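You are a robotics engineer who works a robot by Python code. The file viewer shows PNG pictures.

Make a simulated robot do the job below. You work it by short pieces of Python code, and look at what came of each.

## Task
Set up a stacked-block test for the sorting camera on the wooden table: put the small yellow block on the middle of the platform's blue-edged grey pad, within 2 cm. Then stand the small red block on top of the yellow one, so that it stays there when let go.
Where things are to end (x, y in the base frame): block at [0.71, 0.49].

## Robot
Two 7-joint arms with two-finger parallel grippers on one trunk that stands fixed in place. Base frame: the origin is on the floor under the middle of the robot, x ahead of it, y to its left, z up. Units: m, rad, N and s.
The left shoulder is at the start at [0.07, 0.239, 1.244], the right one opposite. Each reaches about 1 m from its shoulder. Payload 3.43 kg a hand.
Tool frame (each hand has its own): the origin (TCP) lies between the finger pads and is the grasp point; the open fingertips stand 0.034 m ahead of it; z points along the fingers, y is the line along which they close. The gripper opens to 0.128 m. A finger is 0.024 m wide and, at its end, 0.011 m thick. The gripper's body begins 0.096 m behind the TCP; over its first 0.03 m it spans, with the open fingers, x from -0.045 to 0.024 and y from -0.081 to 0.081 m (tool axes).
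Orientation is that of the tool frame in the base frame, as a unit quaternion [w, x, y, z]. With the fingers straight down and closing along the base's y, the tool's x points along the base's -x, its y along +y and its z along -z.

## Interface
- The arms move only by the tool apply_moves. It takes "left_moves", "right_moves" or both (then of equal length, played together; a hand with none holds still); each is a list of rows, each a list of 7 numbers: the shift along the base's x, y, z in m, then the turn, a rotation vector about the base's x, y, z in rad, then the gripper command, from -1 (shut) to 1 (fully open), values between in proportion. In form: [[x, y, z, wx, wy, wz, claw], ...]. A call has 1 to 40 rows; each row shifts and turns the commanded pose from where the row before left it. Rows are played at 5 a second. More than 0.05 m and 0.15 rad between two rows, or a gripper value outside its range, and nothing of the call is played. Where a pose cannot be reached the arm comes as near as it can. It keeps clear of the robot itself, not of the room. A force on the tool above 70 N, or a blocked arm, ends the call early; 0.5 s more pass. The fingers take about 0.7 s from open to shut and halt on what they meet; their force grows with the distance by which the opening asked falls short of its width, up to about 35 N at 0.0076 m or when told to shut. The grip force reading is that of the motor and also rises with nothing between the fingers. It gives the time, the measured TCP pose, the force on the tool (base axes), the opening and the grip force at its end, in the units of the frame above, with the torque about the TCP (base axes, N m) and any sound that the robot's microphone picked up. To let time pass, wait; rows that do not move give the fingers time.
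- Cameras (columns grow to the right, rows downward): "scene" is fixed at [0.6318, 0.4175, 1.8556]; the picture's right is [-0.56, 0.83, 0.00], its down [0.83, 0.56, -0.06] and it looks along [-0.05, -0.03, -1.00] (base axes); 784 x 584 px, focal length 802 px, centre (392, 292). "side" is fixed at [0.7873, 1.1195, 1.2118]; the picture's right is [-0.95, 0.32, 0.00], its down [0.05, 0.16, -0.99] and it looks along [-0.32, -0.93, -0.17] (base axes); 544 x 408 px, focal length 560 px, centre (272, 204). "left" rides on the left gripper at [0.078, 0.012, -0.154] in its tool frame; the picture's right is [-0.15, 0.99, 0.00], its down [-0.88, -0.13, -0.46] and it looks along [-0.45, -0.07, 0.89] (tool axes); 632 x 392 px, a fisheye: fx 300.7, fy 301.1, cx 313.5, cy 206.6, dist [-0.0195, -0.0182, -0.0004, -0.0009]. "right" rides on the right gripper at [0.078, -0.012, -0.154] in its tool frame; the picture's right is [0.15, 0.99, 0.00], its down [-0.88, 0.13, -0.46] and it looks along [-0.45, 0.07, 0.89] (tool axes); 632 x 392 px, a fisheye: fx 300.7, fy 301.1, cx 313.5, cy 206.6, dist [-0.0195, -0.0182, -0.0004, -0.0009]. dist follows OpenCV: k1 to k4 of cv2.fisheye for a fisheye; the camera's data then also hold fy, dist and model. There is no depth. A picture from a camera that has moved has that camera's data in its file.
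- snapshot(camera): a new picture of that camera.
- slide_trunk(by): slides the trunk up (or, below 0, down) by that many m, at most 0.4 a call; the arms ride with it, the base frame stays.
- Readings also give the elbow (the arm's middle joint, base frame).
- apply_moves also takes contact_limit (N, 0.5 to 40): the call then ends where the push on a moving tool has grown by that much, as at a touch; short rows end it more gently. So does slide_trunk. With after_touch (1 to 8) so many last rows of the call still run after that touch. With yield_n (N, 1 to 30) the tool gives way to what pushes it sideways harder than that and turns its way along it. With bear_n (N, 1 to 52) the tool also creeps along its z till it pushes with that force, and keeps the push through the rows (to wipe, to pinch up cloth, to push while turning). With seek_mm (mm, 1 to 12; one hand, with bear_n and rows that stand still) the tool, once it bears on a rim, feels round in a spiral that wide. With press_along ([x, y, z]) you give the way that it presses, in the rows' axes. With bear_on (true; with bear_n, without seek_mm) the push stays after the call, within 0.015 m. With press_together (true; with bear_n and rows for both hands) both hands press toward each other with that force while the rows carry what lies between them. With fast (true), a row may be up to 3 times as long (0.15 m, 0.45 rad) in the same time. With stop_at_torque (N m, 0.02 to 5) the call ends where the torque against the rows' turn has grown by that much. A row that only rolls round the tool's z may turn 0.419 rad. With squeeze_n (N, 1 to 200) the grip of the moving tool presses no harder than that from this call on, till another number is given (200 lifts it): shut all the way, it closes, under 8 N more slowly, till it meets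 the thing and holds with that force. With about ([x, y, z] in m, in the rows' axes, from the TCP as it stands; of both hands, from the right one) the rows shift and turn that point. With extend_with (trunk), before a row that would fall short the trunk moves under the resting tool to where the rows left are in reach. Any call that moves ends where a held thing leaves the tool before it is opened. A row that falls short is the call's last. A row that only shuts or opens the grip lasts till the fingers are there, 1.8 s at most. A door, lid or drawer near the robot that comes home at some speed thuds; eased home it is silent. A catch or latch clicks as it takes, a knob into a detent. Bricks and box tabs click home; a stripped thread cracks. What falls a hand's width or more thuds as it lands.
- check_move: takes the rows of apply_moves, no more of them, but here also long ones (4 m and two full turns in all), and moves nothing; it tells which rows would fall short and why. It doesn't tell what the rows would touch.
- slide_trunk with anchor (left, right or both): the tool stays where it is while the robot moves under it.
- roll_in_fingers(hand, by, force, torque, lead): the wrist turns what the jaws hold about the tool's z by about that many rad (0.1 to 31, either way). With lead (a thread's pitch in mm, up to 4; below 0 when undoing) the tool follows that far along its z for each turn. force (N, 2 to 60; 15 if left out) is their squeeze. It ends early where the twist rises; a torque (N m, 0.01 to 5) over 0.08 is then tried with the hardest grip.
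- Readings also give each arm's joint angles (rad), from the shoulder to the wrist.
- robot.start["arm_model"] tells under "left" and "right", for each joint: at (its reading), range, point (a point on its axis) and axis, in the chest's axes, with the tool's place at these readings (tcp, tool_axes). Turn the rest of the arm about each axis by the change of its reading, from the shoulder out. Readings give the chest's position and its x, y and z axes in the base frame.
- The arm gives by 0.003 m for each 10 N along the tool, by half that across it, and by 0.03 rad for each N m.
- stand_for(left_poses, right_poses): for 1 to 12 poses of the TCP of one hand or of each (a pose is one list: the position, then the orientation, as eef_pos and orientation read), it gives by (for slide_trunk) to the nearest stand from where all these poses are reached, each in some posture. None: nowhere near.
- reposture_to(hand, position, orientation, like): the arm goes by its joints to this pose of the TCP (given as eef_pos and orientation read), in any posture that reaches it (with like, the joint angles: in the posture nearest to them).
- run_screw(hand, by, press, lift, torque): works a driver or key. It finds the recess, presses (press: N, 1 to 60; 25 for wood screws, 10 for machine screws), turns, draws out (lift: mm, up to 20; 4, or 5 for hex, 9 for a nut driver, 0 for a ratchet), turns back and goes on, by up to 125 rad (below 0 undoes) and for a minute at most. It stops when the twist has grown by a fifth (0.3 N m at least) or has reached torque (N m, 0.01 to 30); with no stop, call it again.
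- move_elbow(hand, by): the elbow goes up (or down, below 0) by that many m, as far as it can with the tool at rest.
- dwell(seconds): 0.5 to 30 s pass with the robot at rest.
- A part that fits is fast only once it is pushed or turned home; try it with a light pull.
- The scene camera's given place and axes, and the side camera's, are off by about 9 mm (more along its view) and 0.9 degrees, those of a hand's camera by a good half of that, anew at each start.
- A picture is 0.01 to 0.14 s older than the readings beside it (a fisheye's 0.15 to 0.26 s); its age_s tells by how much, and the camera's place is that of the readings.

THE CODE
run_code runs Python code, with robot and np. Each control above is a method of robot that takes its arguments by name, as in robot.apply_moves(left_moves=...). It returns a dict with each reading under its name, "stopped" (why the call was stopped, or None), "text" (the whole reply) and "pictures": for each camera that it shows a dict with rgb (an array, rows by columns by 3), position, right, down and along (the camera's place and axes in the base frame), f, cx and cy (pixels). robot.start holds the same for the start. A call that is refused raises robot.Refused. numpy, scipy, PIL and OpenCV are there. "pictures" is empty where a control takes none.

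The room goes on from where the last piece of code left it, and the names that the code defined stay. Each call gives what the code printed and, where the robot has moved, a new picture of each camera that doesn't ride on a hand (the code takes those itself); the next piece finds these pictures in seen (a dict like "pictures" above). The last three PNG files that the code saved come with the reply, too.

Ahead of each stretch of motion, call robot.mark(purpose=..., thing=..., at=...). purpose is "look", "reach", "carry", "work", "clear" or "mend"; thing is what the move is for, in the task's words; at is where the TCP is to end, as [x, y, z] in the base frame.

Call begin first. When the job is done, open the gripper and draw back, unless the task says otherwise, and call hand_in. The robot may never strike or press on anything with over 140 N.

Request:
begin()

```text
The code runs in /workdir/runs/start0.
time: 0.0
left_eef_pos: [0.3882, 0.5594, 1.1904]
left_orientation: [0.0, 0.0, 1.0, 0.0]
left_force: [0.0, 0.4, 0.2]
left_torque: [0.01, 0.01, 0.0]
left_opening: 0.128
left_grasp_force: 0.0
left_joint angles: [1.777, -0.049, 1.232, 1.974, 1.243, 1.801, 1.141]
left_elbow: [0.4875, 0.25, 1.3399]
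right_eef_pos: [0.5862, 0.0845, 1.1688]
right_orientation: [-0.001, 0.0, 1.0, -0.001]
right_force: [-0.1, -0.1, -1.0]
right_torque: [-0.01, -0.02, -0.03]
right_opening: 0.1283
right_grasp_force: 0.1
right_joint angles: [1.686, 0.04, -1.276, 1.417, -1.503, 1.881, -1.738]
right_elbow: [0.4935, -0.2236, 1.303]
trunk travel left (down, up): [-0.724, 0.216]
chest position: [0.0047, 0.0018, 1.2429]
chest axes: [[1.0, -0.0002, -0.0045], [0.0002, 1.0, -0.0013], [0.0045, 0.0013, 1.0]]
at 0 s; pictures: scene, side
```

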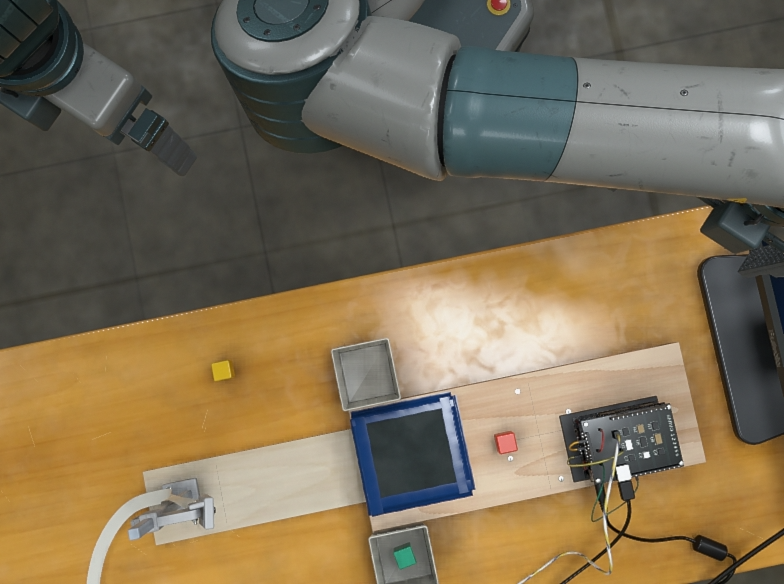

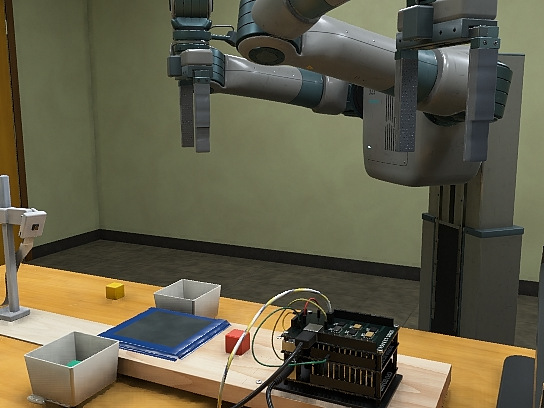

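```python
from PIL import Image
print(robot.start.keys())
P={}
for c in ['scene','side','left','right']:
    r=robot.snapshot(camera=c)
    p=r['pictures'][c]; P[c]=p
    print(c,{k:v for k,v in p.items() if k!='rgb'})
Image.fromarray(P['left']['rgb']).resize((1264,784),Image.BICUBIC).save('left.png')
Image.fromarray(P['right']['rgb']).resize((1264,784),Image.BICUBIC).save('right.png')
Image.fromarray(P['side']['rgb']).resize((1632,1224),Image.BICUBIC).save('side.png')
print(robot.start['arm_model'])
```

```text
dict_keys(['stopped', 'text', 'time', 'left_eef_pos', 'left_orientation', 'left_force', 'left_torque', 'left_opening', 'left_grasp_force', 'left_joint angles', 'left_elbow', 'right_eef_pos', 'right_orientation', 'right_force', 'right_torque', 'right_opening', 'right_grasp_force', 'right_joint angles', 'right_elbow', 'trunk travel left (down, up)', 'chest position', 'chest axes', 'pictures', 'arm_model'])
scene {'position': array([0.6318, 0.4175, 1.8556]), 'right': array([-0.5579,  0.8299,  0.    ]), 'down': array([ 0.8284,  0.5569, -0.0594]), 'along': array([-0.0493, -0.0332, -0.9982]), 'f': 802.3, 'cx': 392.0, 'cy': 292.0, 'age_s': 0.114}
side {'position': array([0.7873, 1.1195, 1.2118]), 'right': array([-0.9466,  0.3223,  0.    ]), 'down': array([ 0.0549,  0.1612, -0.9854]), 'along': array([-0.3176, -0.9328, -0.1702]), 'f': 560.5, 'cx': 272.0, 'cy': 204.0, 'age_s': 0.124}
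left {'position': array([0.3095, 0.5722, 1.344 ]), 'right': array([ 0.1467,  0.9892, -0.001 ]), 'down': array([ 0.8806, -0.1302,  0.4557]), 'along': array([ 0.4507, -0.0677, -0.8901]), 'f': 300.7, 'cx': 313.5, 'cy': 206.6, 'fy': 301.1, 'dist': array([-0.0195, -0.0182, -0.0004, -0.0009]), 'model': 'fisheye', 'age_s': 0.179}
right {'position': array([0.5091, 0.0746, 1.3233]), 'right': array([-0.1463,  0.9893, -0.0014]), 'down': array([0.8802, 0.1308, 0.4561]), 'along': array([ 0.4514,  0.0655, -0.8899]), 'f': 300.7, 'cx': 313.5, 'cy': 206.6, 'fy': 301.1, 'dist': array([-0.0195, -0.0182, -0.0004, -0.0009]), 'model': 'fisheye', 'age_s': 0.177}
{'left': {'at': [1.7764, -0.04835, 1.2329, 1.97484, 1.24198, 1.80066, 1.14214], 'range': [[-1.15192, 2.96706], [-0.40143, 2.56563], [-2.56563, 2.56563], [0.03491, 2.51327], [-2.86234, 2.86234], [-2.00713, 2.00713], [-3.00197, 3.00197]], 'point': [[0.0644, 0.1617, 0.0009], [0.0644, 0.2379, 0.001], [0.19, 0.2316, 0.0277], [0.4821, 0.2478, 0.1011], [0.4673, 0.3538, 0.136], [0.3742, 0.5564, 0.1877], [0.3747, 0.5565, 0.1328]], 'axis': [[0.0, -1.0, -0.0013], [-0.2085, -0.0012, 0.978], [-0.9769, 0.0486, -0.2082], [-0.2124, -0.3323, 0.9189], [0.4066, -0.8852, -0.2261], [-0.9096, -0.4155, -0.0091], [-0.009, -0.0022, 1.0]], 'slides': [False, False, False, False, False, False, False], 'tcp': [0.3764, 0.5569, -0.0482], 'tool_axes': [[-1.0, 0.0001, -0.009], [0.0001, 1.0, 0.0022], [0.009, 0.0022, -1.0]]}, 'right': {'at': [1.68616, 0.04067, -1.27653, 1.41686, -1.5022, 1.88164, -1.738], 'range': [[-1.15192, 2.96706], [-0.40143, 2.56563], [-2.56563, 2.56563], [0.03491, 2.51327], [-2.86234, 2.86234], [-2.00713, 2.00713], [-3.00197, 3.00197]], 'point': [[0.0644, -0.1648, 0.0005], [0.0644, -0.241, 0.0004], [0.1919, -0.2462, 0.0157], [0.4895, -0.2273, 0.0611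], [0.5383, -0.1323, 0.0967], [0.574, 0.0825, 0.1673], [0.5745, 0.0825, 0.1123]], 'axis': [[0.0, -1.0, -0.0013], [0.1195, 0.0012, -0.9928], [0.992, -0.0408, 0.1193], [-0.1261, -0.2909, 0.9484], [0.1561, 0.9383, 0.3086], [-0.986, 0.1665, -0.0076], [0.008, 0.0015, -1.0]], 'slides': [False, False, False, False, False, False, False], 'tcp': [0.5759, 0.0828, -0.0687], 'tool_axes': [[-1.0, 0.0002, -0.008], [0.0002, 1.0, 0.0015], [0.008, 0.0015, -1.0]]}}
at 0 s; pictures: left.png, right.png, side.png
```

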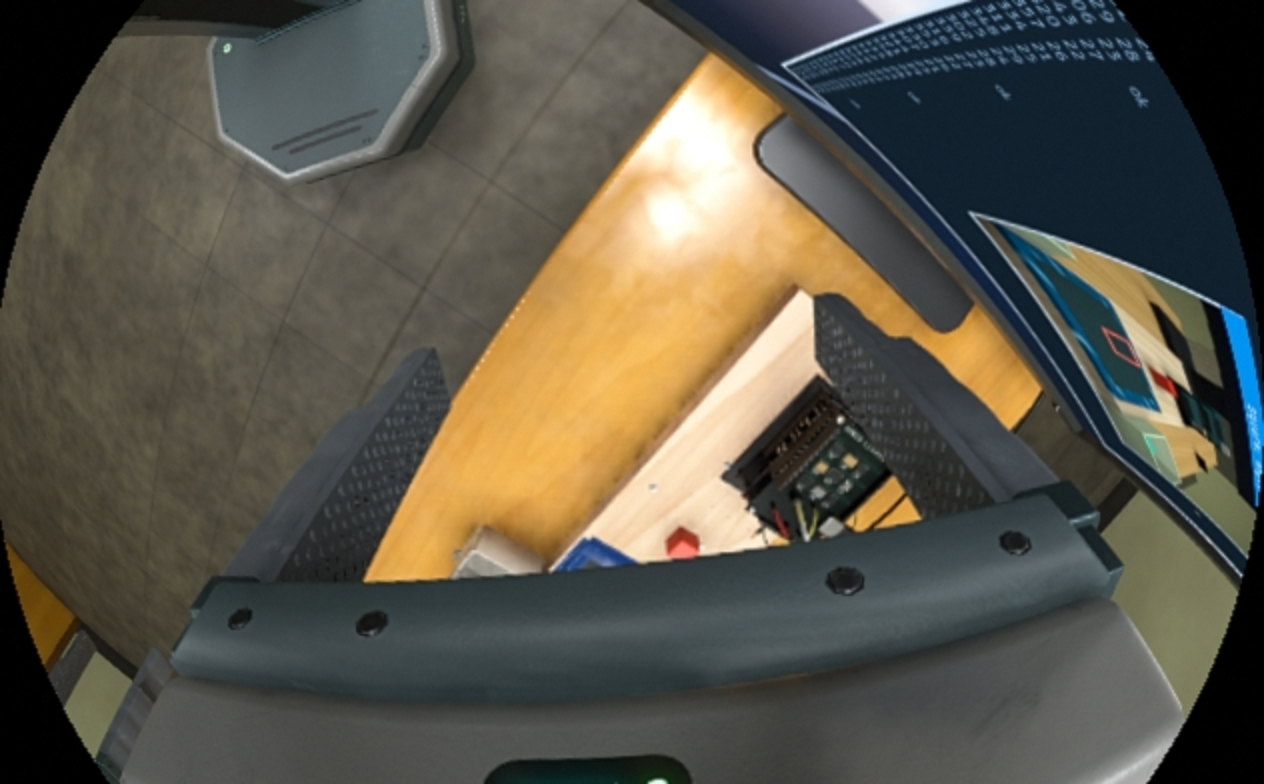

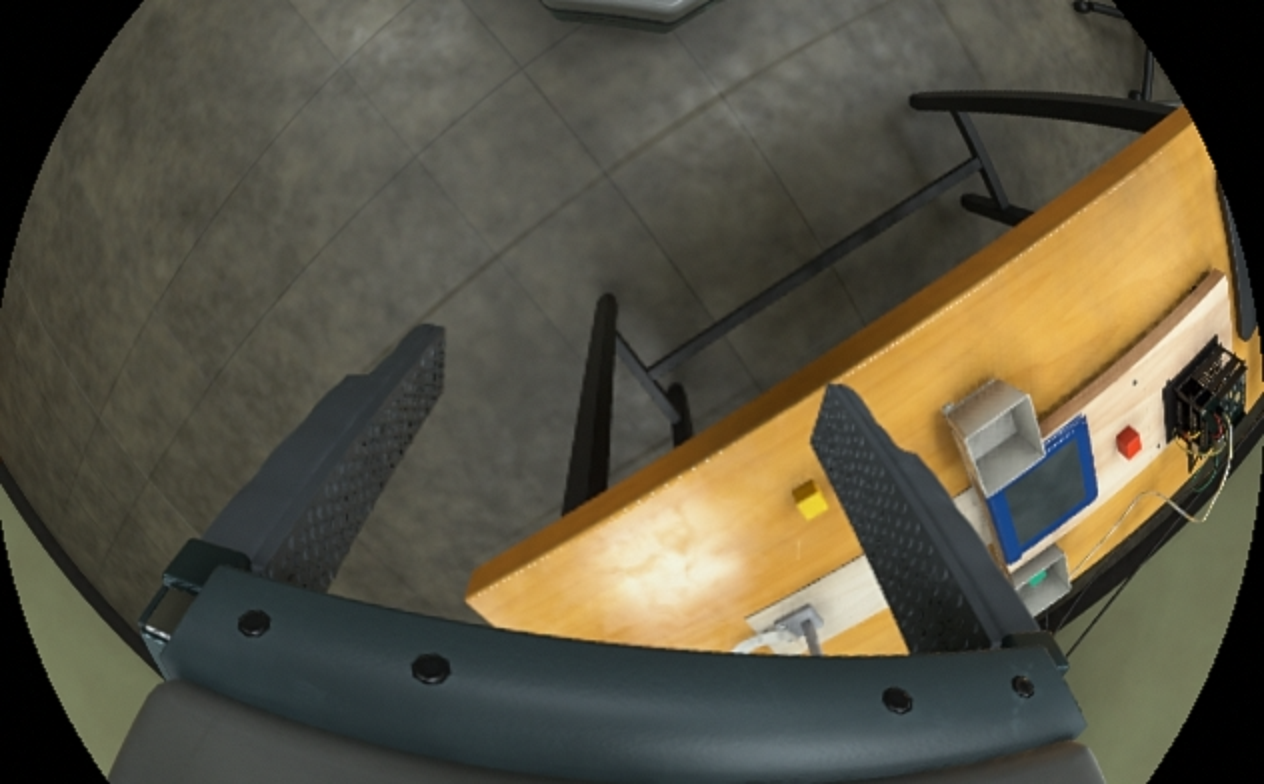

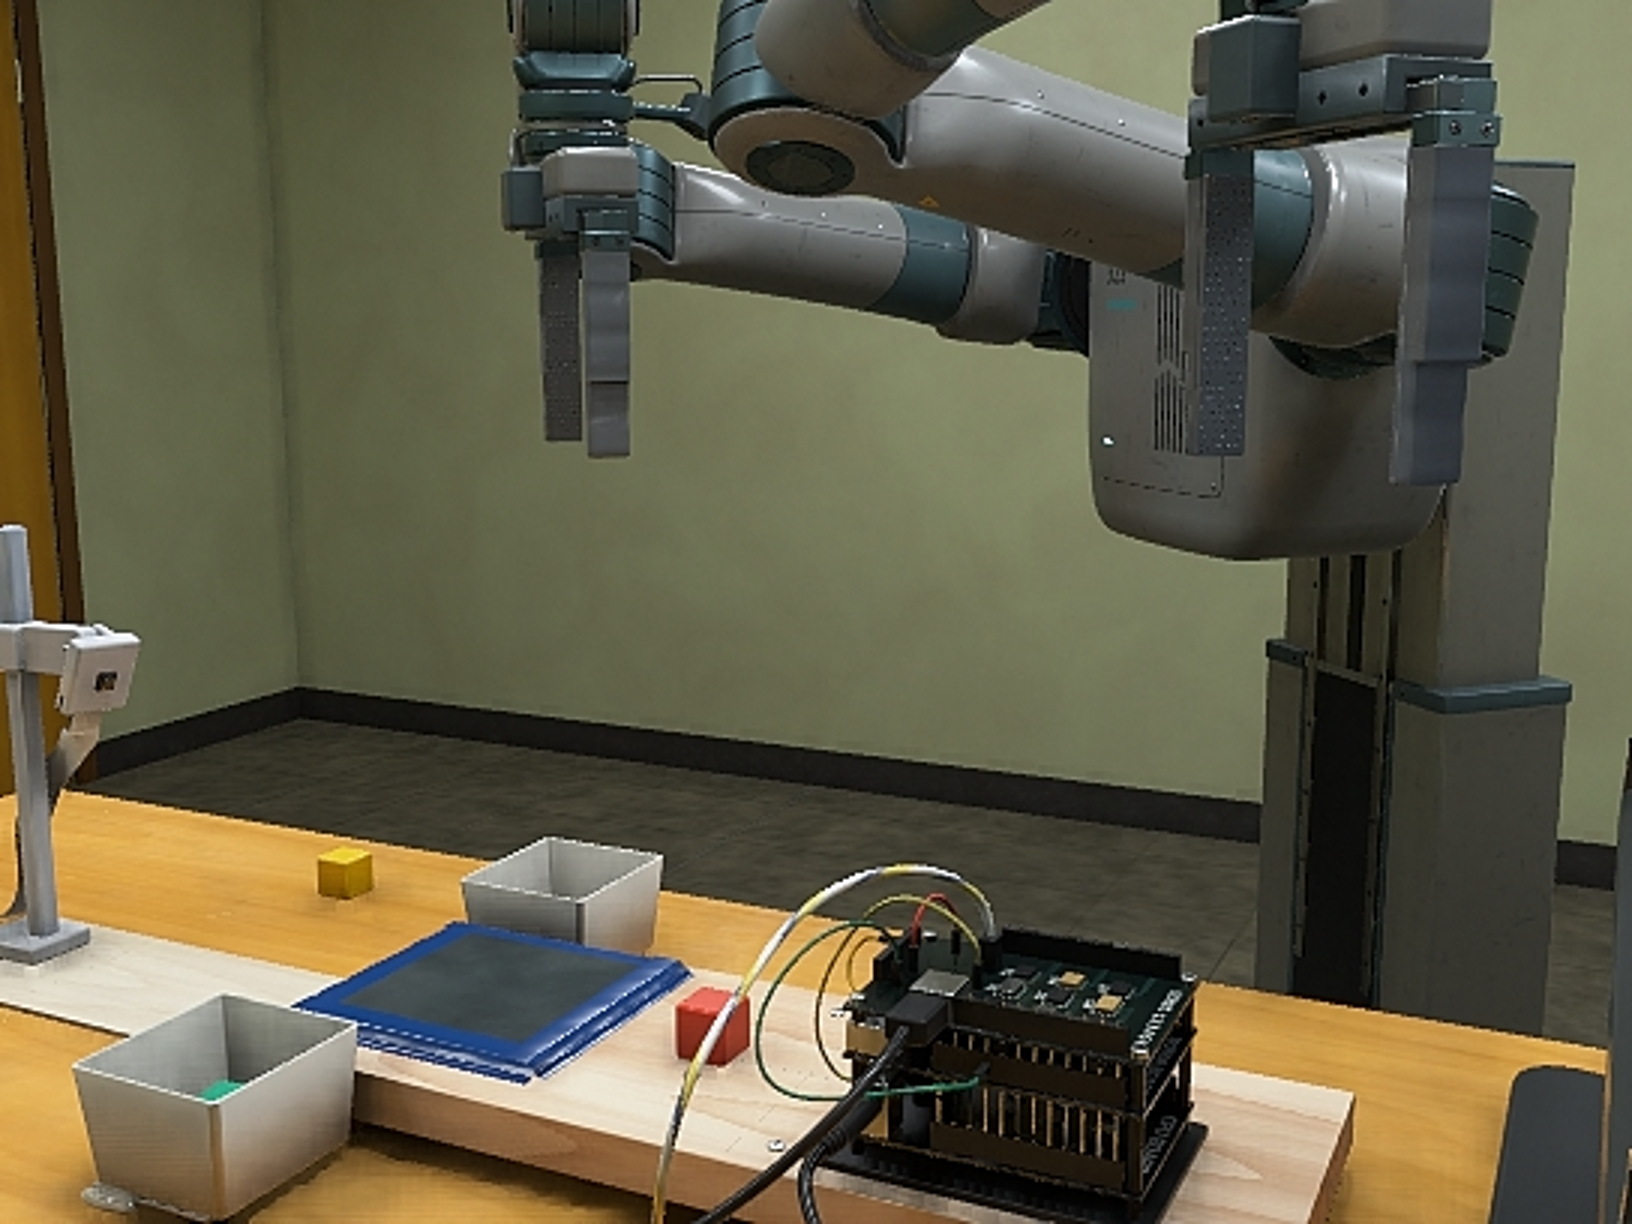

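```python
import cv2
from PIL import ImageDraw
def ray(p,u,v):
    if p.get('model')=='fisheye':
        K=np.array([[p['f'],0,p['cx']],[0,p['fy'],p['cy']],[0,0,1.]])
        x,y=cv2.fisheye.undistortPoints(np.array([[[u,v]]],float),K,np.array(p['dist'],float))[0,0]
    else:
        x=(u-p['cx'])/p['f']; y=(v-p['cy'])/p['f']
    d=p['right']*x+p['down']*y+p['along']
    return np.array(p['position']),d/np.linalg.norm(d)
def proj(p,X):
    d=np.array(X)-p['position']; c=np.array([d@p['right'],d@p['down'],d@p['along']])
    if p.get('model')=='fisheye':
        r=np.hypot(c[0],c[1]); th=np.arctan2(r,c[2]); k=p['dist']
        td=th*(1+k[0]*th**2+k[1]*th**4+k[2]*th**6+k[3]*th**8)
        return np.array([p['cx']+p['f']*td*c[0]/r,p['cy']+p['fy']*td*c[1]/r])
    return np.array([p['cx']+p['f']*c[0]/c[2],p['cy']+p['f']*c[1]/c[2]])
def tri(obs):
    A=np.zeros((3,3));b=np.zeros(3);R=[ray(*o) for o in obs]
    for o,d in R:
        M=np.eye(3)-np.outer(d,d);A+=M;b+=M@o
    X=np.linalg.solve(A,b)
    return X,[round(float(np.linalg.norm(np.cross(X-o,d))),4) for o,d in R]
def onz(p,u,v,z):
    o,d=ray(p,u,v); return o+d*(z-o[2])/d[2]
def crop(p,u0,v0,u1,v1,s,step=10):
    im=Image.fromarray(p['rgb']).crop((u0,v0,u1,v1)).resize(((u1-u0)*s,(v1-v0)*s),Image.BICUBIC)
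    d=ImageDraw.Draw(im)
    for u in range((u0//step+1)*step,u1,step):
        x=(u-u0+.5)*s; d.line([x,0,x,8],fill=(0,255,255)); d.text((x+2,8),str(u),fill=(0,255,255))
    for v in range((v0//step+1)*step,v1,step):
        y=(v-v0+.5)*s; d.line([0,y,8,y],fill=(0,255,255)); d.text((10,y-5),str(v),fill=(0,255,255))
    return im
def sheet(ims,name,cols=2):
    w=max(i.width for i in ims);h=max(i.height for i in ims)
    S=Image.new('RGB',(w*cols,h*((len(ims)+cols-1)//cols)))
    for k,i in enumerate(ims): S.paste(i,(w*(k%cols),h*(k//cols)))
    S.save(name)
sheet([crop(P['scene'],198,348,246,396,12),crop(P['scene'],482,418,530,466,12),crop(P['side'],91,267,139,315,12),crop(P['side'],214,318,262,366,12)],'a.png')
crop(P['scene'],320,330,540,550,5,20).save('b.png')
sheet([crop(P['right'],380,226,428,274,12),crop(P['right'],540,197,588,245,12),crop(P['left'],317,247,365,295,12),crop(P['right'],470,195,566,291,6)],'c.png')
```

```text
at 0 s; pictures: a.png, b.png, c.png
```

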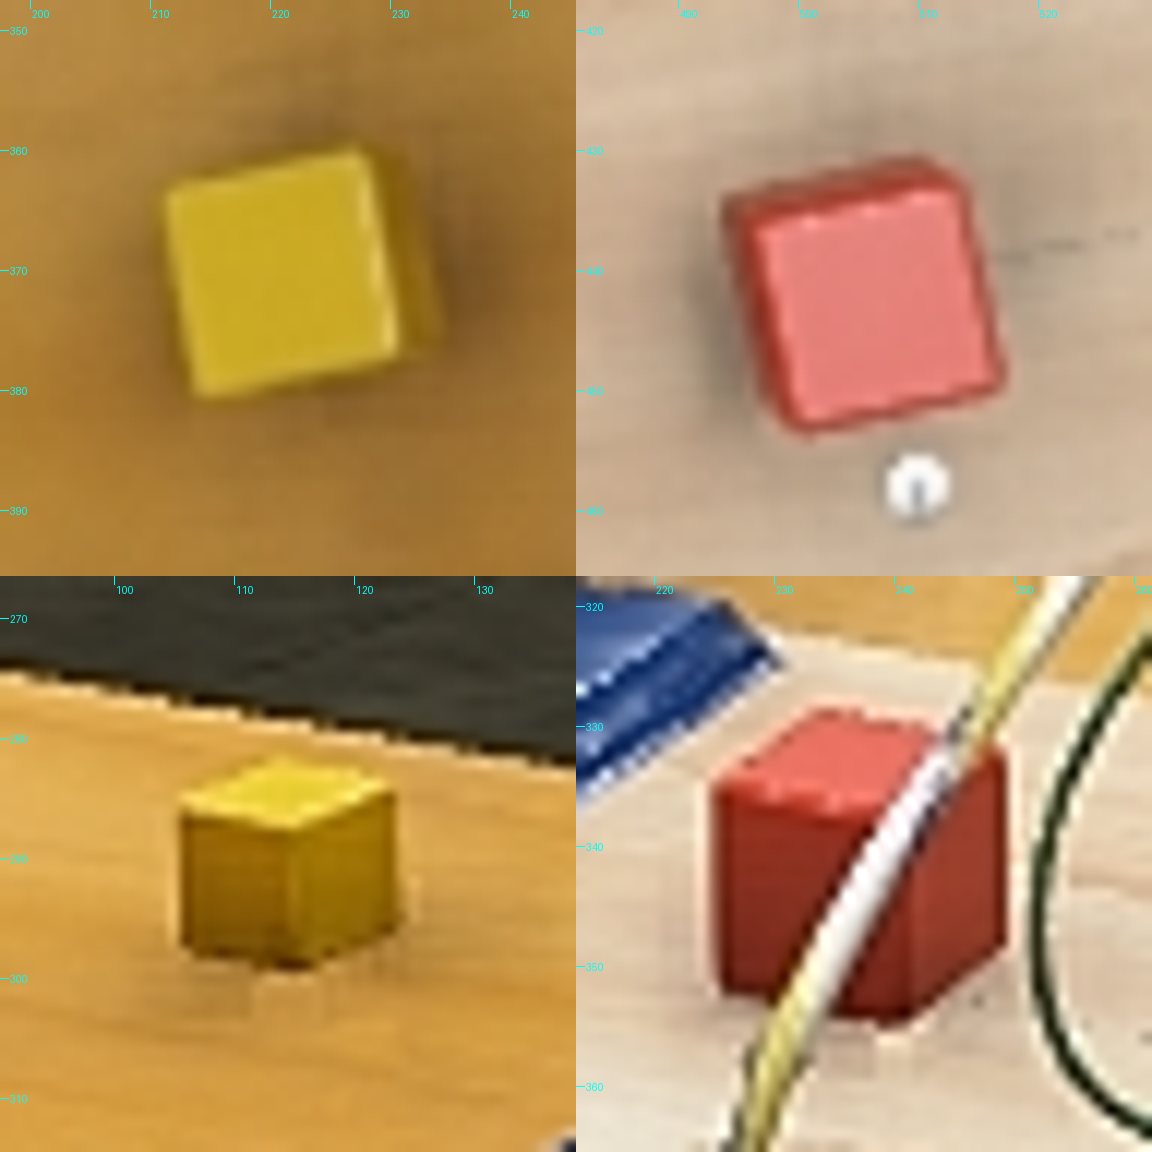

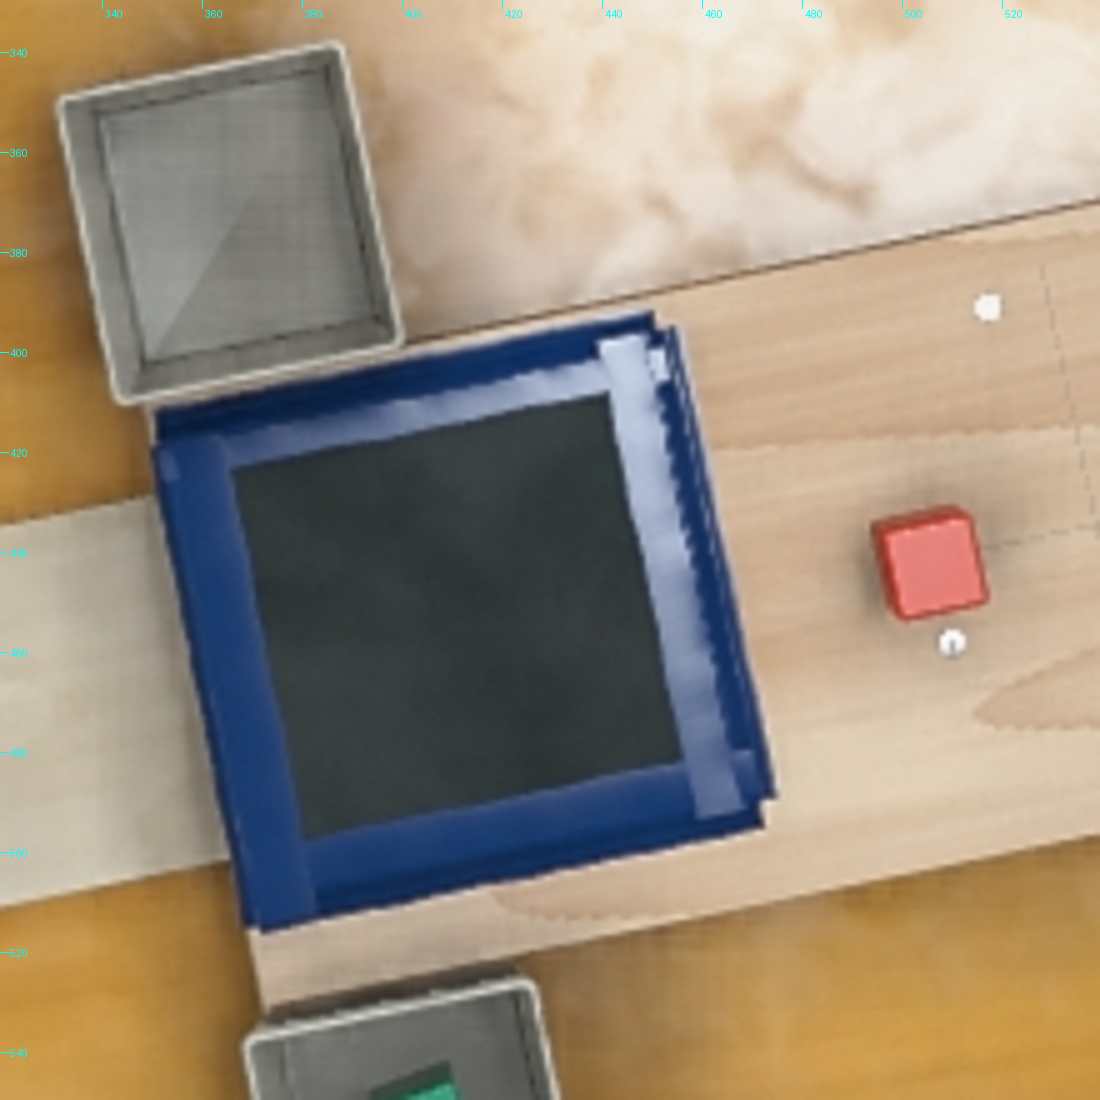

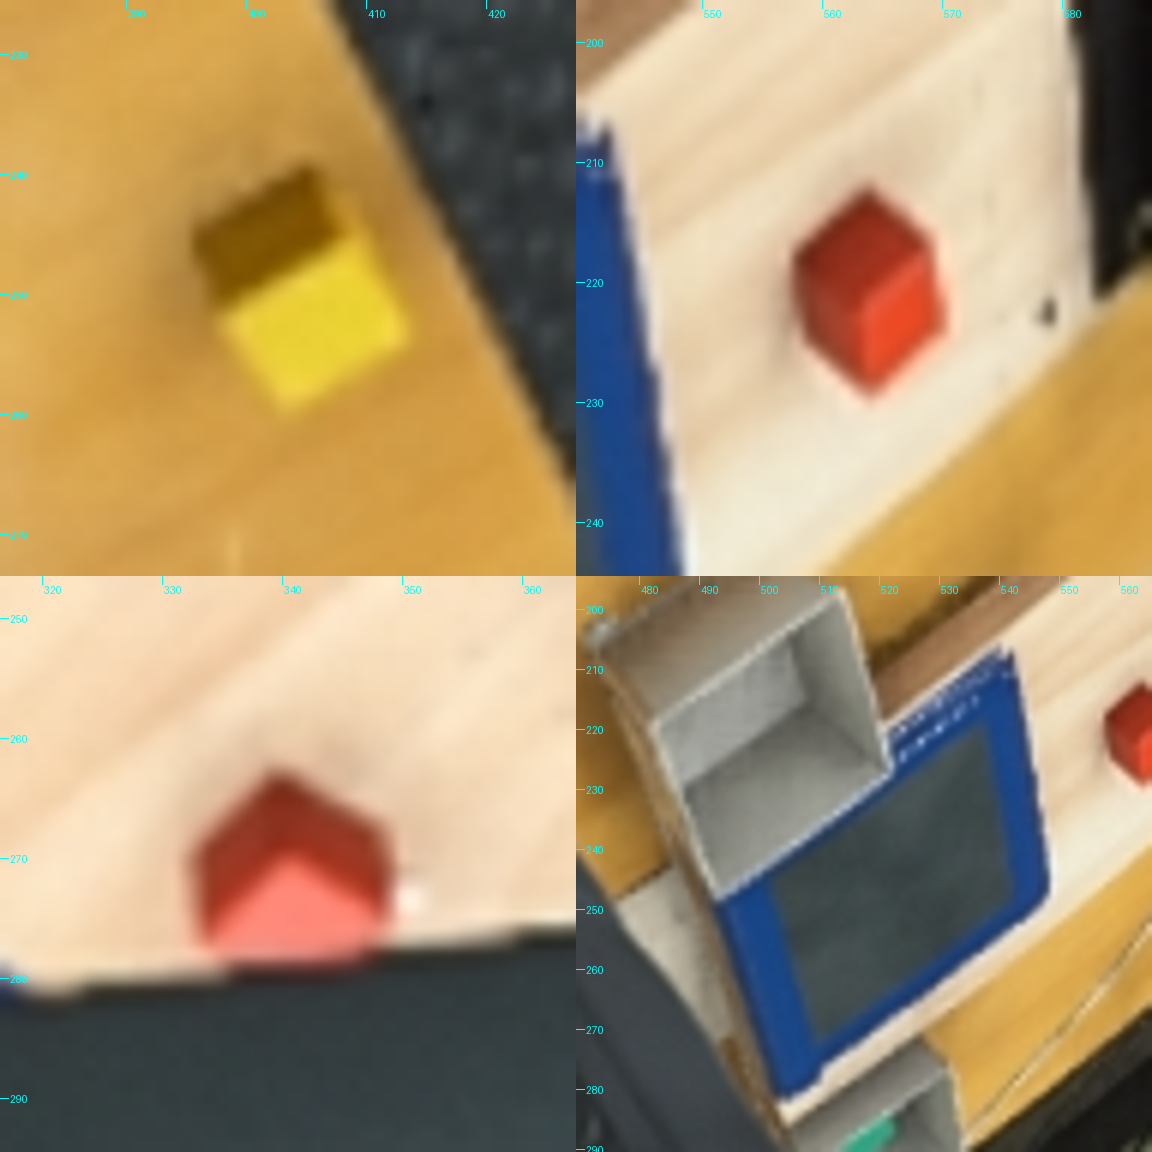

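```python
sc,sd,L0,R0=P['scene'],P['side'],P['left'],P['right']
pts={
'ytop':[('scene',220.9,370.1),('side',114.5,284.6),('right',405.5,252.3)],
'rtop':[('scene',506.5,443.0),('side',237.5,333.3),('right',566.6,222.8),('left',341.5,276.0)],
'pad1':[('scene',366,423),('side',158.3,310.9),('right',501.5,244.5)],
'pad2':[('scene',441,408),('side',210.5,322.5),('right',537,219)],
'pad3':[('scene',456,481.5),('side',173.5,346.7),('right',542,248.5)],
'pad4':[('scene',380.5,497),('side',112,333.5),('right',509.8,273)],
'bin1':[('scene',331.5,349.5),('side',183.5,279),('right',482.5,219)],
'bin2':[('scene',387.5,338.3),('side',220.3,284.5),('right',513.3,196.5)],
'bin3':[('scene',400,398.5),('side',193,299.7),('right',521.5,226.5)],
'bin4':[('scene',343,410),('side',153.7,293.3),('right',493.5,248)],
}
for k,o in pts.items():
    print(k,*tri([(P[c],u,v) for c,u,v in o]))
sheet([crop(sd,90,270,240,370,7)],'a.png',1)
sheet([crop(sd,170,110,230,170,9),crop(sd,385,115,500,175,6),crop(sc,140,120,210,190,8),crop(sc,690,180,784,290,6)],'b.png',2)
```

```text
ytop [0.76022802 0.26878934 0.94451563] [0.0107, 0.0103, 0.0076]
rtop [0.64560211 0.57683775 0.97174863] [0.012, 0.0063, 0.005, 0.0142]
pad1 [0.71699931 0.44131208 0.959429  ] [0.0081, 0.0105, 0.0058]
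pad2 [0.65961185 0.50235307 0.95963326] [0.0051, 0.0062, 0.0039]
pad3 [0.7157483  0.55943859 0.96156956] [0.0068, 0.0096, 0.0059]
pad4 [0.77567595 0.49914104 0.96150569] [0.0075, 0.0102, 0.006]
bin1 [0.67020131 0.36453161 0.97227495] [0.0084, 0.0094, 0.0055]
bin2 [0.62605385 0.40915941 0.97261753] [0.0079, 0.0077, 0.0052]
bin3 [0.67331411 0.45701443 0.97302229] [0.0076, 0.0084, 0.0053]
bin4 [0.71790003 0.41248627 0.97328674] [0.008, 0.0097, 0.0051]
at 0 s; pictures: a.png, b.png
```

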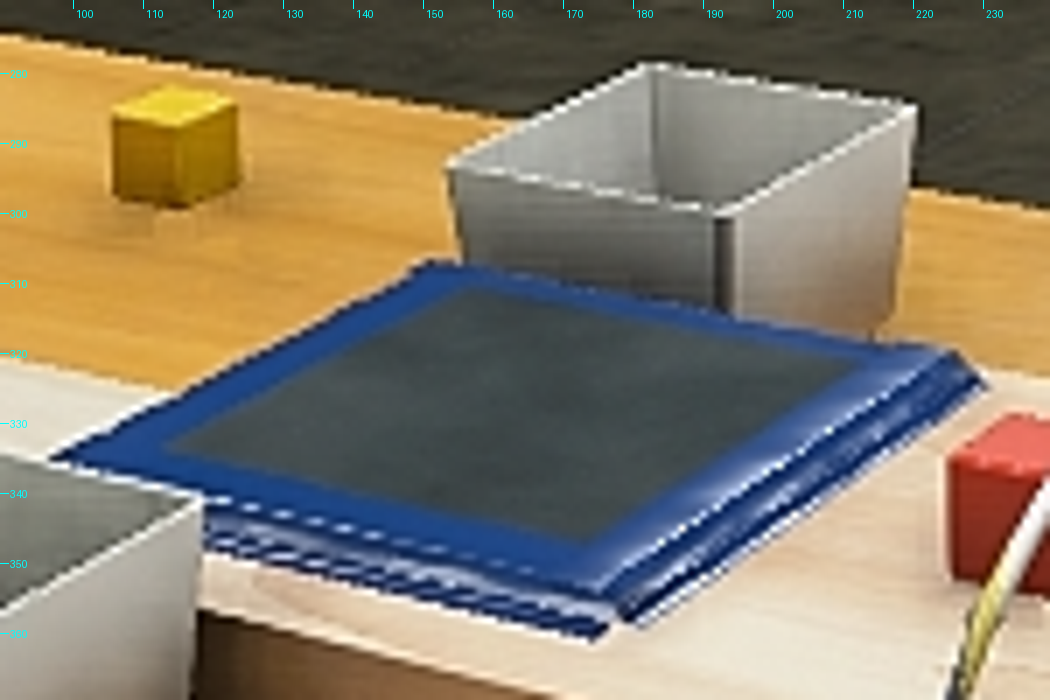

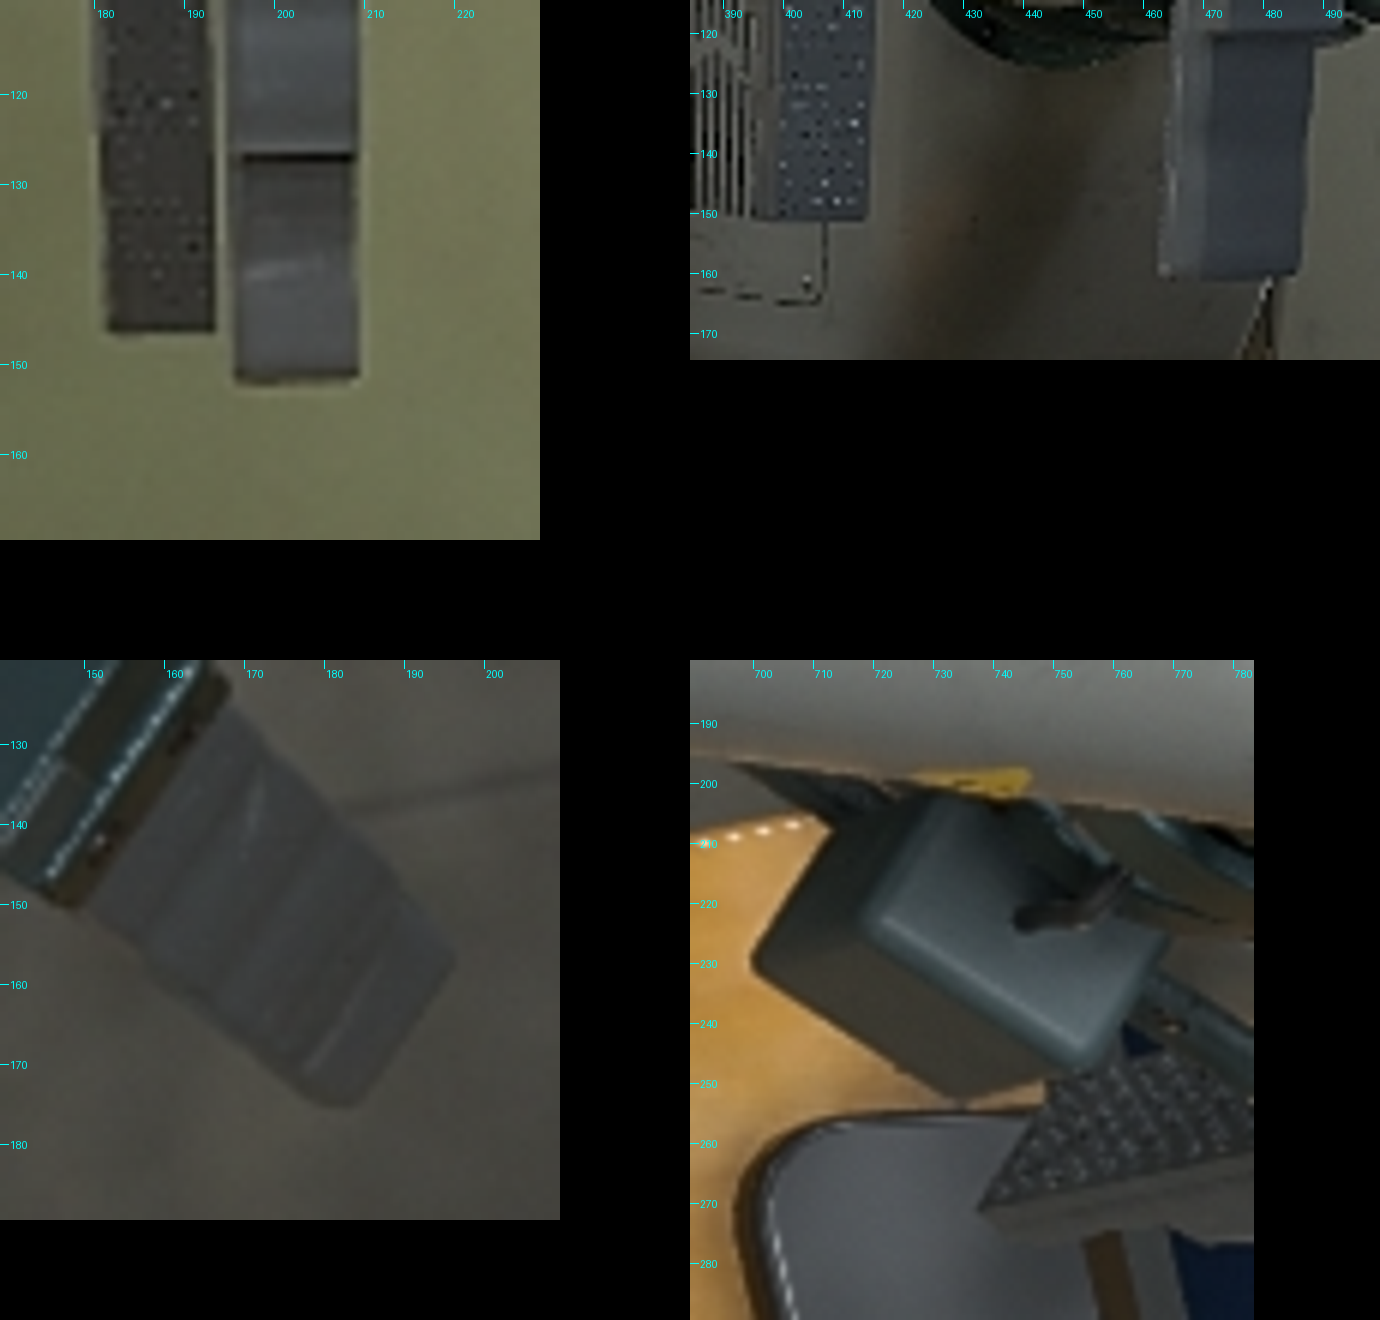

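```python
sheet([crop(R0,190,145,250,215,9),crop(R0,390,175,450,245,9),crop(L0,185,160,245,230,9),crop(L0,390,130,450,200,9)],'a.png',2)
from scipy.spatial.transform import Rotation as Rot
from scipy.optimize import least_squares
def Rq(q): return Rot.from_quat([q[1],q[2],q[3],q[0]]).as_matrix()
def tipw(st,h,x,y,z=0.034): return np.array(st[h+'_eef_pos'])+Rq(st[h+'_orientation'])@np.array([x,y,z])
S0=robot.start
for h,p in [('right',R0),('left',L0)]:
    for x,y in [(.012,-.064),(.012,-.075),(-.012,-.064),(.012,.064),(.012,.075),(-.012,.064)]:
        X=tipw(S0,h,x,y); print(h,x,y,proj(p,X).round(1),proj(sd,X).round(1),proj(sc,X).round(1))
```

```text
right 0.012 -0.064 [220.3 153.5] [194.7 146.7] [67.6 45.3]
right 0.012 -0.075 [205.2 151.9] [193.7 146.3] [57.8 38.8]
right -0.012 -0.064 [219.4 185.8] [182.6 147. ] [52.5 66.7]
right 0.012 0.064 [405.  179.1] [208.8 151.6] [182.3 122.2]
right 0.012 0.075 [419.1 181.6] [210.2 152.1] [192.3 128.8]
right -0.012 0.064 [396.3 209.3] [195.3 152. ] [167.3 143.8]
left 0.012 -0.064 [219.1 182.6] [417.9 150.8] [626.9 148.3]
left 0.012 -0.075 [205.1 185. ] [413.2 150.2] [616.4 141.4]
left -0.012 -0.064 [227.9 212.6] [401.7 151.2] [612.1 170.6]
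left 0.012 0.064 [403.7 156.8] [485.2 159.4] [749.4 228.7]
left 0.012 0.075 [418.9 155.2] [492.2 160.3] [760.  235.6]
left -0.012 0.064 [404.6 189.1] [466.5 160.1] [734.7 251.3]
at 0 s; pictures: a.png
```

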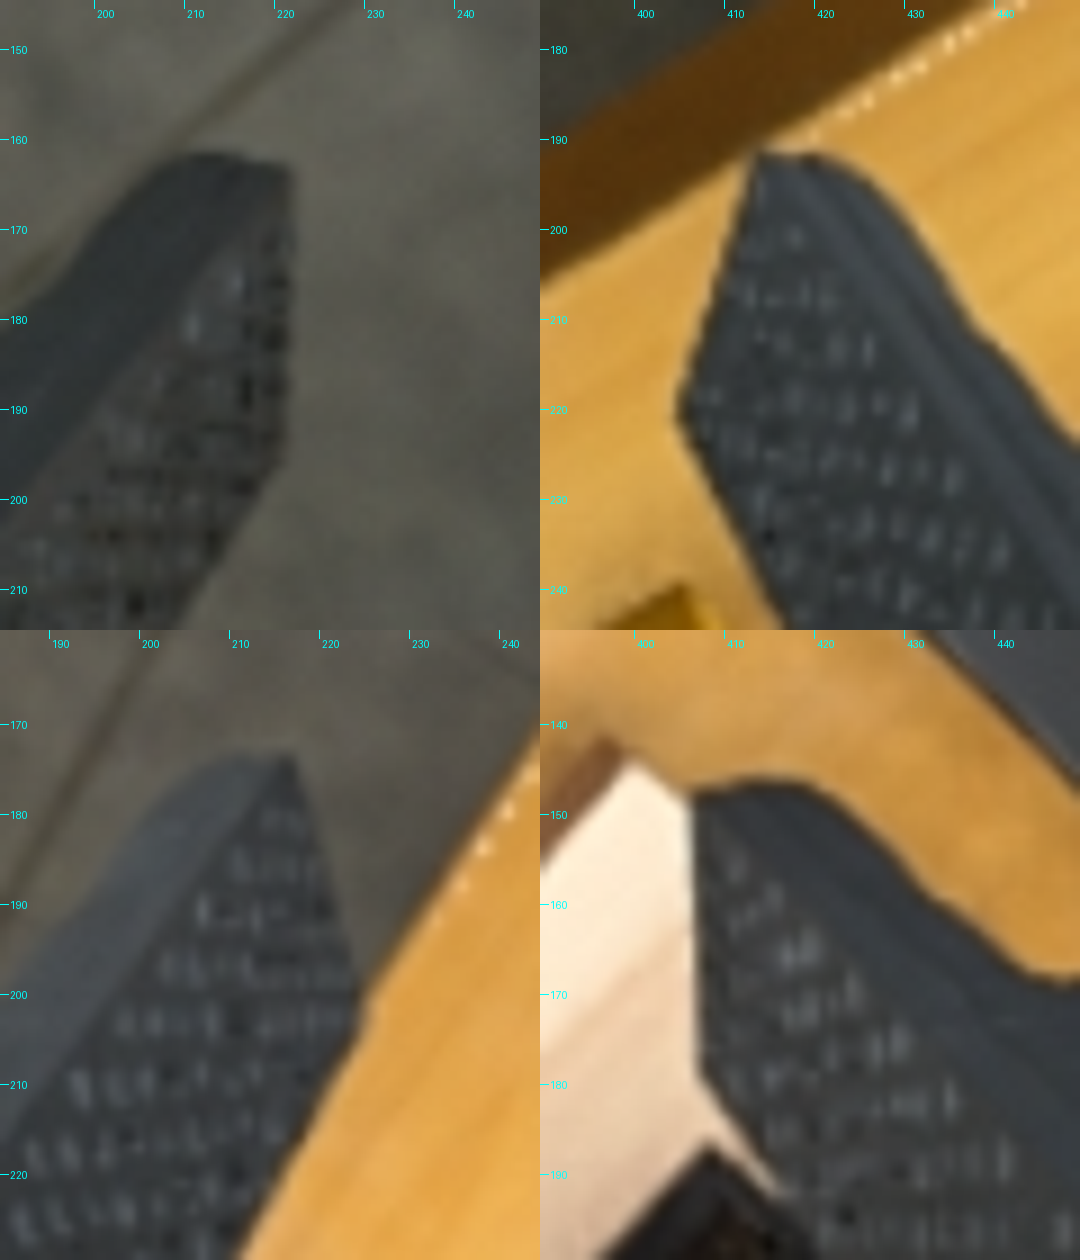

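```python
CAMS=['scene','side','left','right']
PIC={c:(c,P[c]) for c in CAMS}   # name -> (camera, picture)
def corr(p,e):
    B=np.array([p['right'],p['down'],p['along']]).T
    q=dict(p); q['position']=np.array(p['position'])+B@e[:3]
    B2=B@Rot.from_rotvec(e[3:]).as_matrix()
    q['right'],q['down'],q['along']=B2.T
    return q
known=[
('right',222,163,tipw(S0,'right',.012,-.064)),('right',221.2,196,tipw(S0,'right',-.012,-.064)),
('right',413.5,191,tipw(S0,'right',.012,.064)),('right',404.5,221,tipw(S0,'right',-.012,.064)),
('left',217,173,tipw(S0,'left',.012,-.064)),('left',225.5,203,tipw(S0,'left',-.012,-.064)),
('left',406,147.7,tipw(S0,'left',.012,.064)),('left',407,179.5,tipw(S0,'left',-.012,.064)),
('side',193.4,146.4,tipw(S0,'right',.012,-.064)),('side',181.3,146.5,tipw(S0,'right',-.012,-.064)),
('side',209.3,151.6,tipw(S0,'right',.012,.072)),('side',195.5,151.9,tipw(S0,'right',-.012,.07)),
('side',414,151.2,tipw(S0,'left',.012,-.064)),('side',398.5,151.2,tipw(S0,'left',-.012,-.064)),
('side',462.5,160.5,tipw(S0,'left',-.012,.064)),
('scene',737,271,tipw(S0,'left',-.012,.064)),
('scene',197.5,156,tipw(S0,'right',.012,.072)),('scene',183,176.5,tipw(S0,'right',-.012,.072)),
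]
same_z=[['pad1','pad2','pad3','pad4'],['bin1','bin2','bin3','bin4']]
def BA(verbose=True):
    global E,X3
    names=list(pts)
    x0=np.concatenate([np.zeros(24)]+[tri([(PIC[c][1],u,v) for c,u,v in pts[k]])[0] for k in names])
    def res(x):
        E={c:x[6*i:6*i+6] for i,c in enumerate(CAMS)}
        C={n:corr(p,E[c]) for n,(c,p) in PIC.items()}
        X={k:x[24+3*i:27+3*i] for i,k in enumerate(names)}
        r=[]
        for c in CAMS:
            s=1 if c in('scene','side') else .6
            r+=list(E[c]/(s*np.array([.006,.006,.009,.01,.01,.01])))
        for c,u,v,Y in known: r+=list((proj(C[c],Y)-[u,v])/(1.5 if PIC[c][0]=='scene' else 1.0))
        for k in names:
            for c,u,v in pts[k]: r+=list((proj(C[c],X[k])-[u,v])/0.7)
        for g in same_z:
            z=np.array([X[k][2] for k in g]); r+=list((z-z.mean())/.0005)
        return np.array(r)
    s=least_squares(res,x0,x_scale=.01)
    x=s.x;cov=np.linalg.inv(s.jac.T@s.jac);sg=np.sqrt(np.diag(cov))
    E={c:x[6*i:6*i+6] for i,c in enumerate(CAMS)}
    X3={k:x[24+3*i:27+3*i] for i,k in enumerate(names)}
    if verbose:
        print('cost',s.cost,len(s.fun),np.abs(s.fun).max())
        for c in CAMS: print(c,E[c].round(4))
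        for i,k in enumerate(names): print(k,X3[k].round(4),sg[24+3*i:27+3*i].round(4))
def C(n): return corr(PIC[n][1],E[PIC[n][0]])
BA()
print('pad',np.mean([X3['pad%d'%i] for i in (1,2,3,4)],0))
for nm,cs in [('ytop',[(211,363.2),(227.7,359.8),(230.8,377),(214,380.6)]),('rtop',[(496,436.2),(513.5,432.6),(517.3,449.7),(500,453.6)])]:
    W=np.array([onz(C('scene'),u,v,X3[nm][2]) for u,v in cs]);D=np.roll(W,-1,0)-W
    print(nm,np.linalg.norm(D,axis=1).round(4),np.degrees(np.arctan2(D[:,1],D[:,0])).round(1))
```

```text
cost 26.697651704380313 130 2.0416404614595
scene [-0.0042 -0.0077 -0.0079  0.0188 -0.0016  0.011 ]
side [-0.0049 -0.0017 -0.0138 -0.0035  0.0072  0.0028]
left [ 0.0008  0.005   0.005  -0.0059 -0.004  -0.0021]
right [-0.0042 -0.0064  0.0069  0.0076  0.0022 -0.0052]
ytop [0.7516 0.2537 0.9394] [0.0012 0.0011 0.0016]
rtop [0.6407 0.5672 0.9682] [0.0012 0.0011 0.0015]
pad1 [0.7087 0.4258 0.9528] [0.0012 0.0011 0.0015]
pad2 [0.6506 0.487  0.9527] [0.0012 0.0011 0.0014]
pad3 [0.7079 0.5451 0.953 ] [0.0013 0.0012 0.0015]
pad4 [0.7689 0.4843 0.953 ] [0.0014 0.0012 0.0015]
bin1 [0.661  0.3486 0.9674] [0.001  0.001  0.0012]
bin2 [0.6165 0.3935 0.9674] [0.001  0.001  0.0012]
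bin3 [0.6646 0.4417 0.9673] [0.0011 0.0011 0.0013]
bin4 [0.7096 0.3966 0.9673] [0.0011 0.0011 0.0013]
pad [0.70901913 0.48555274 0.95287714]
ytop [0.0195 0.02   0.0196 0.0202] [ 134.8   44.4  -44.6 -135.9]
rtop [0.0198 0.0191 0.0196 0.0194] [ 134.8   45.3  -44.2 -134.2]
at 0 s; pictures: none, as the robot has not moved
```

```python
for nm,o in {'standcam':[('scene',208,512),('side',33,213)],'standtop':[('scene',165,520),('side',3,176)],'wiretop':[('scene',613,470),('side',298,289)]}.items():
    print(nm,*tri([(C(c),u,v) for c,u,v in o]))
p0=np.array(S0['left_eef_pos'])
d=np.array([.7516,.2537,1.03])-p0
r=robot.check_move(left_moves=[[*d,0,0,-np.pi/4,0],[0,0,-.072,0,0,0,0],[0,0,.08,0,0,0,0],[-.043,.232,0,0,0,0,0],[0,0,-.045,0,0,0,0],[-.068,.082,0,0,0,0,0]])
print(r)
r=robot.check_move(left_moves=[[*(d/14),0,0,-np.pi/4/14,0]]*14)
print(r['text'])
AM=S0['arm_model']
def fk(h,q):
    m=AM[h];T=np.eye(4);out=[]
    for i in range(7):
        a=np.array(m['axis'][i]);a=a/np.linalg.norm(a);p=np.array(m['point'][i])
        out.append((T@np.r_[p,1])[:3])
        R=Rot.from_rotvec(a*(q[i]-m['at'][i])).as_matrix();M=np.eye(4);M[:3,:3]=R;M[:3,3]=p-R@p;T=T@M
    A=np.array(S0['chest axes']).T;c=np.array(S0['chest position'])
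    return c+A@(T@np.r_[m['tcp'],1])[:3],A@T[:3,:3]@np.array(m['tool_axes']).T,[c+A@o for o in out]
def step_ik(h,q,p,R):
    q=np.array(q,float)
    def err(q):
        a,b,_=fk(h,q);return np.r_[p-a,Rot.from_matrix(R@b.T).as_rotvec()]
    for _ in range(8):
        e=err(q);J=np.array([(e-err(q+1e-5*np.eye(7)[i]))/1e-5 for i in range(7)]).T
        q+=np.linalg.pinv(J)@e
    return q
Rd=Rq([0,0,1,0]);q=AM['left']['at']
print(np.round(fk('right',AM['right']['at'])[2],3))
for s in np.linspace(0,1,15):
    q=step_ik('left',q,p0+d*s,Rot.from_rotvec([0,0,-np.pi/4*s]).as_matrix()@Rd)
    print(round(s,2),q.round(2),fk('left',q)[2][3].round(3))
```

```text
standcam [0.85383949 0.34287939 1.07630567] [0.0009, 0.0009]
standtop [0.87900314 0.31845451 1.12100838] [0.011, 0.011]
wiretop [0.60444716 0.65737214 1.04406474] [0.0008, 0.0008]
{'stopped': None, 'text': 'left hand would fall short: row 1, 2, 3 (row 1: the arm would meet the other arm; short by 0.011 m and 0.017 rad; another posture of the arm reaches the last pose; with extend_with the robot looks for a place from which the rows are in reach)', 'left hand would fall short': 'row 1, 2, 3 (row 1: the arm would meet the other arm; short by 0.011 m and 0.017 rad; another posture of the arm reaches the last pose; with extend_with the robot looks for a place from which the rows are in reach)', 'pictures': {}}
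left hand would fall short: row 14 (row 14: the arm would meet the other arm; short by 0.009 m and 0.017 rad; another posture of the arm reaches the last pose; with extend_with the robot looks for a place from which the rows are in reach)
[[ 0.069 -0.163  1.243]
 [ 0.069 -0.239  1.243]
 [ 0.197 -0.244  1.258]
 [ 0.494 -0.226  1.302]
 [ 0.543 -0.13   1.337]
 [ 0.579  0.084  1.408]
 [ 0.58   0.084  1.353]]
0.0 [ 1.77 -0.05  1.24  1.96  1.25  1.8   1.16] [0.488 0.249 1.338]
0.07 [ 1.74 -0.12  1.26  1.96  1.28  1.81  1.18] [0.49  0.22  1.326]
0.14 [ 1.72 -0.18  1.27  1.95  1.31  1.81  1.21] [0.49  0.193 1.314]
0.21 [ 1.69 -0.24  1.29  1.93  1.35  1.82  1.24] [0.489 0.168 1.303]
0.29 [ 1.67 -0.29  1.3   1.91  1.38  1.82  1.27] [0.485 0.146 1.293]
0.36 [ 1.65 -0.34  1.32  1.87  1.42  1.81  1.3 ] [0.481 0.125 1.283]
0.43 [ 1.63 -0.39  1.33  1.83  1.45  1.81  1.34] [0.477 0.108 1.274]
0.5 [ 1.61 -0.42  1.34  1.78  1.48  1.8   1.38] [0.472 0.093 1.266]
0.57 [ 1.59 -0.45  1.35  1.72  1.52  1.79  1.42] [0.468 0.081 1.259]
0.64 [ 1.58 -0.48  1.36  1.65  1.55  1.78  1.46] [0.465 0.072 1.253]
0.71 [ 1.57 -0.49  1.37  1.57  1.58  1.76  1.5 ] [0.462 0.066 1.247]
0.79 [ 1.55 -0.5   1.38  1.48  1.6   1.75  1.55] [0.461 0.063 1.242]
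0.86 [ 1.54 -0.5   1.39  1.38  1.63  1.73  1.6 ] [0.461 0.063 1.238]
0.93 [ 1.53 -0.49  1.4   1.26  1.65  1.71  1.65] [0.463 0.067 1.234]
1.0 [ 1.53 -0.47  1.41  1.13  1.67  1.68  1.7 ] [0.466 0.076 1.231]
at 0 s; pictures: scene, side
```

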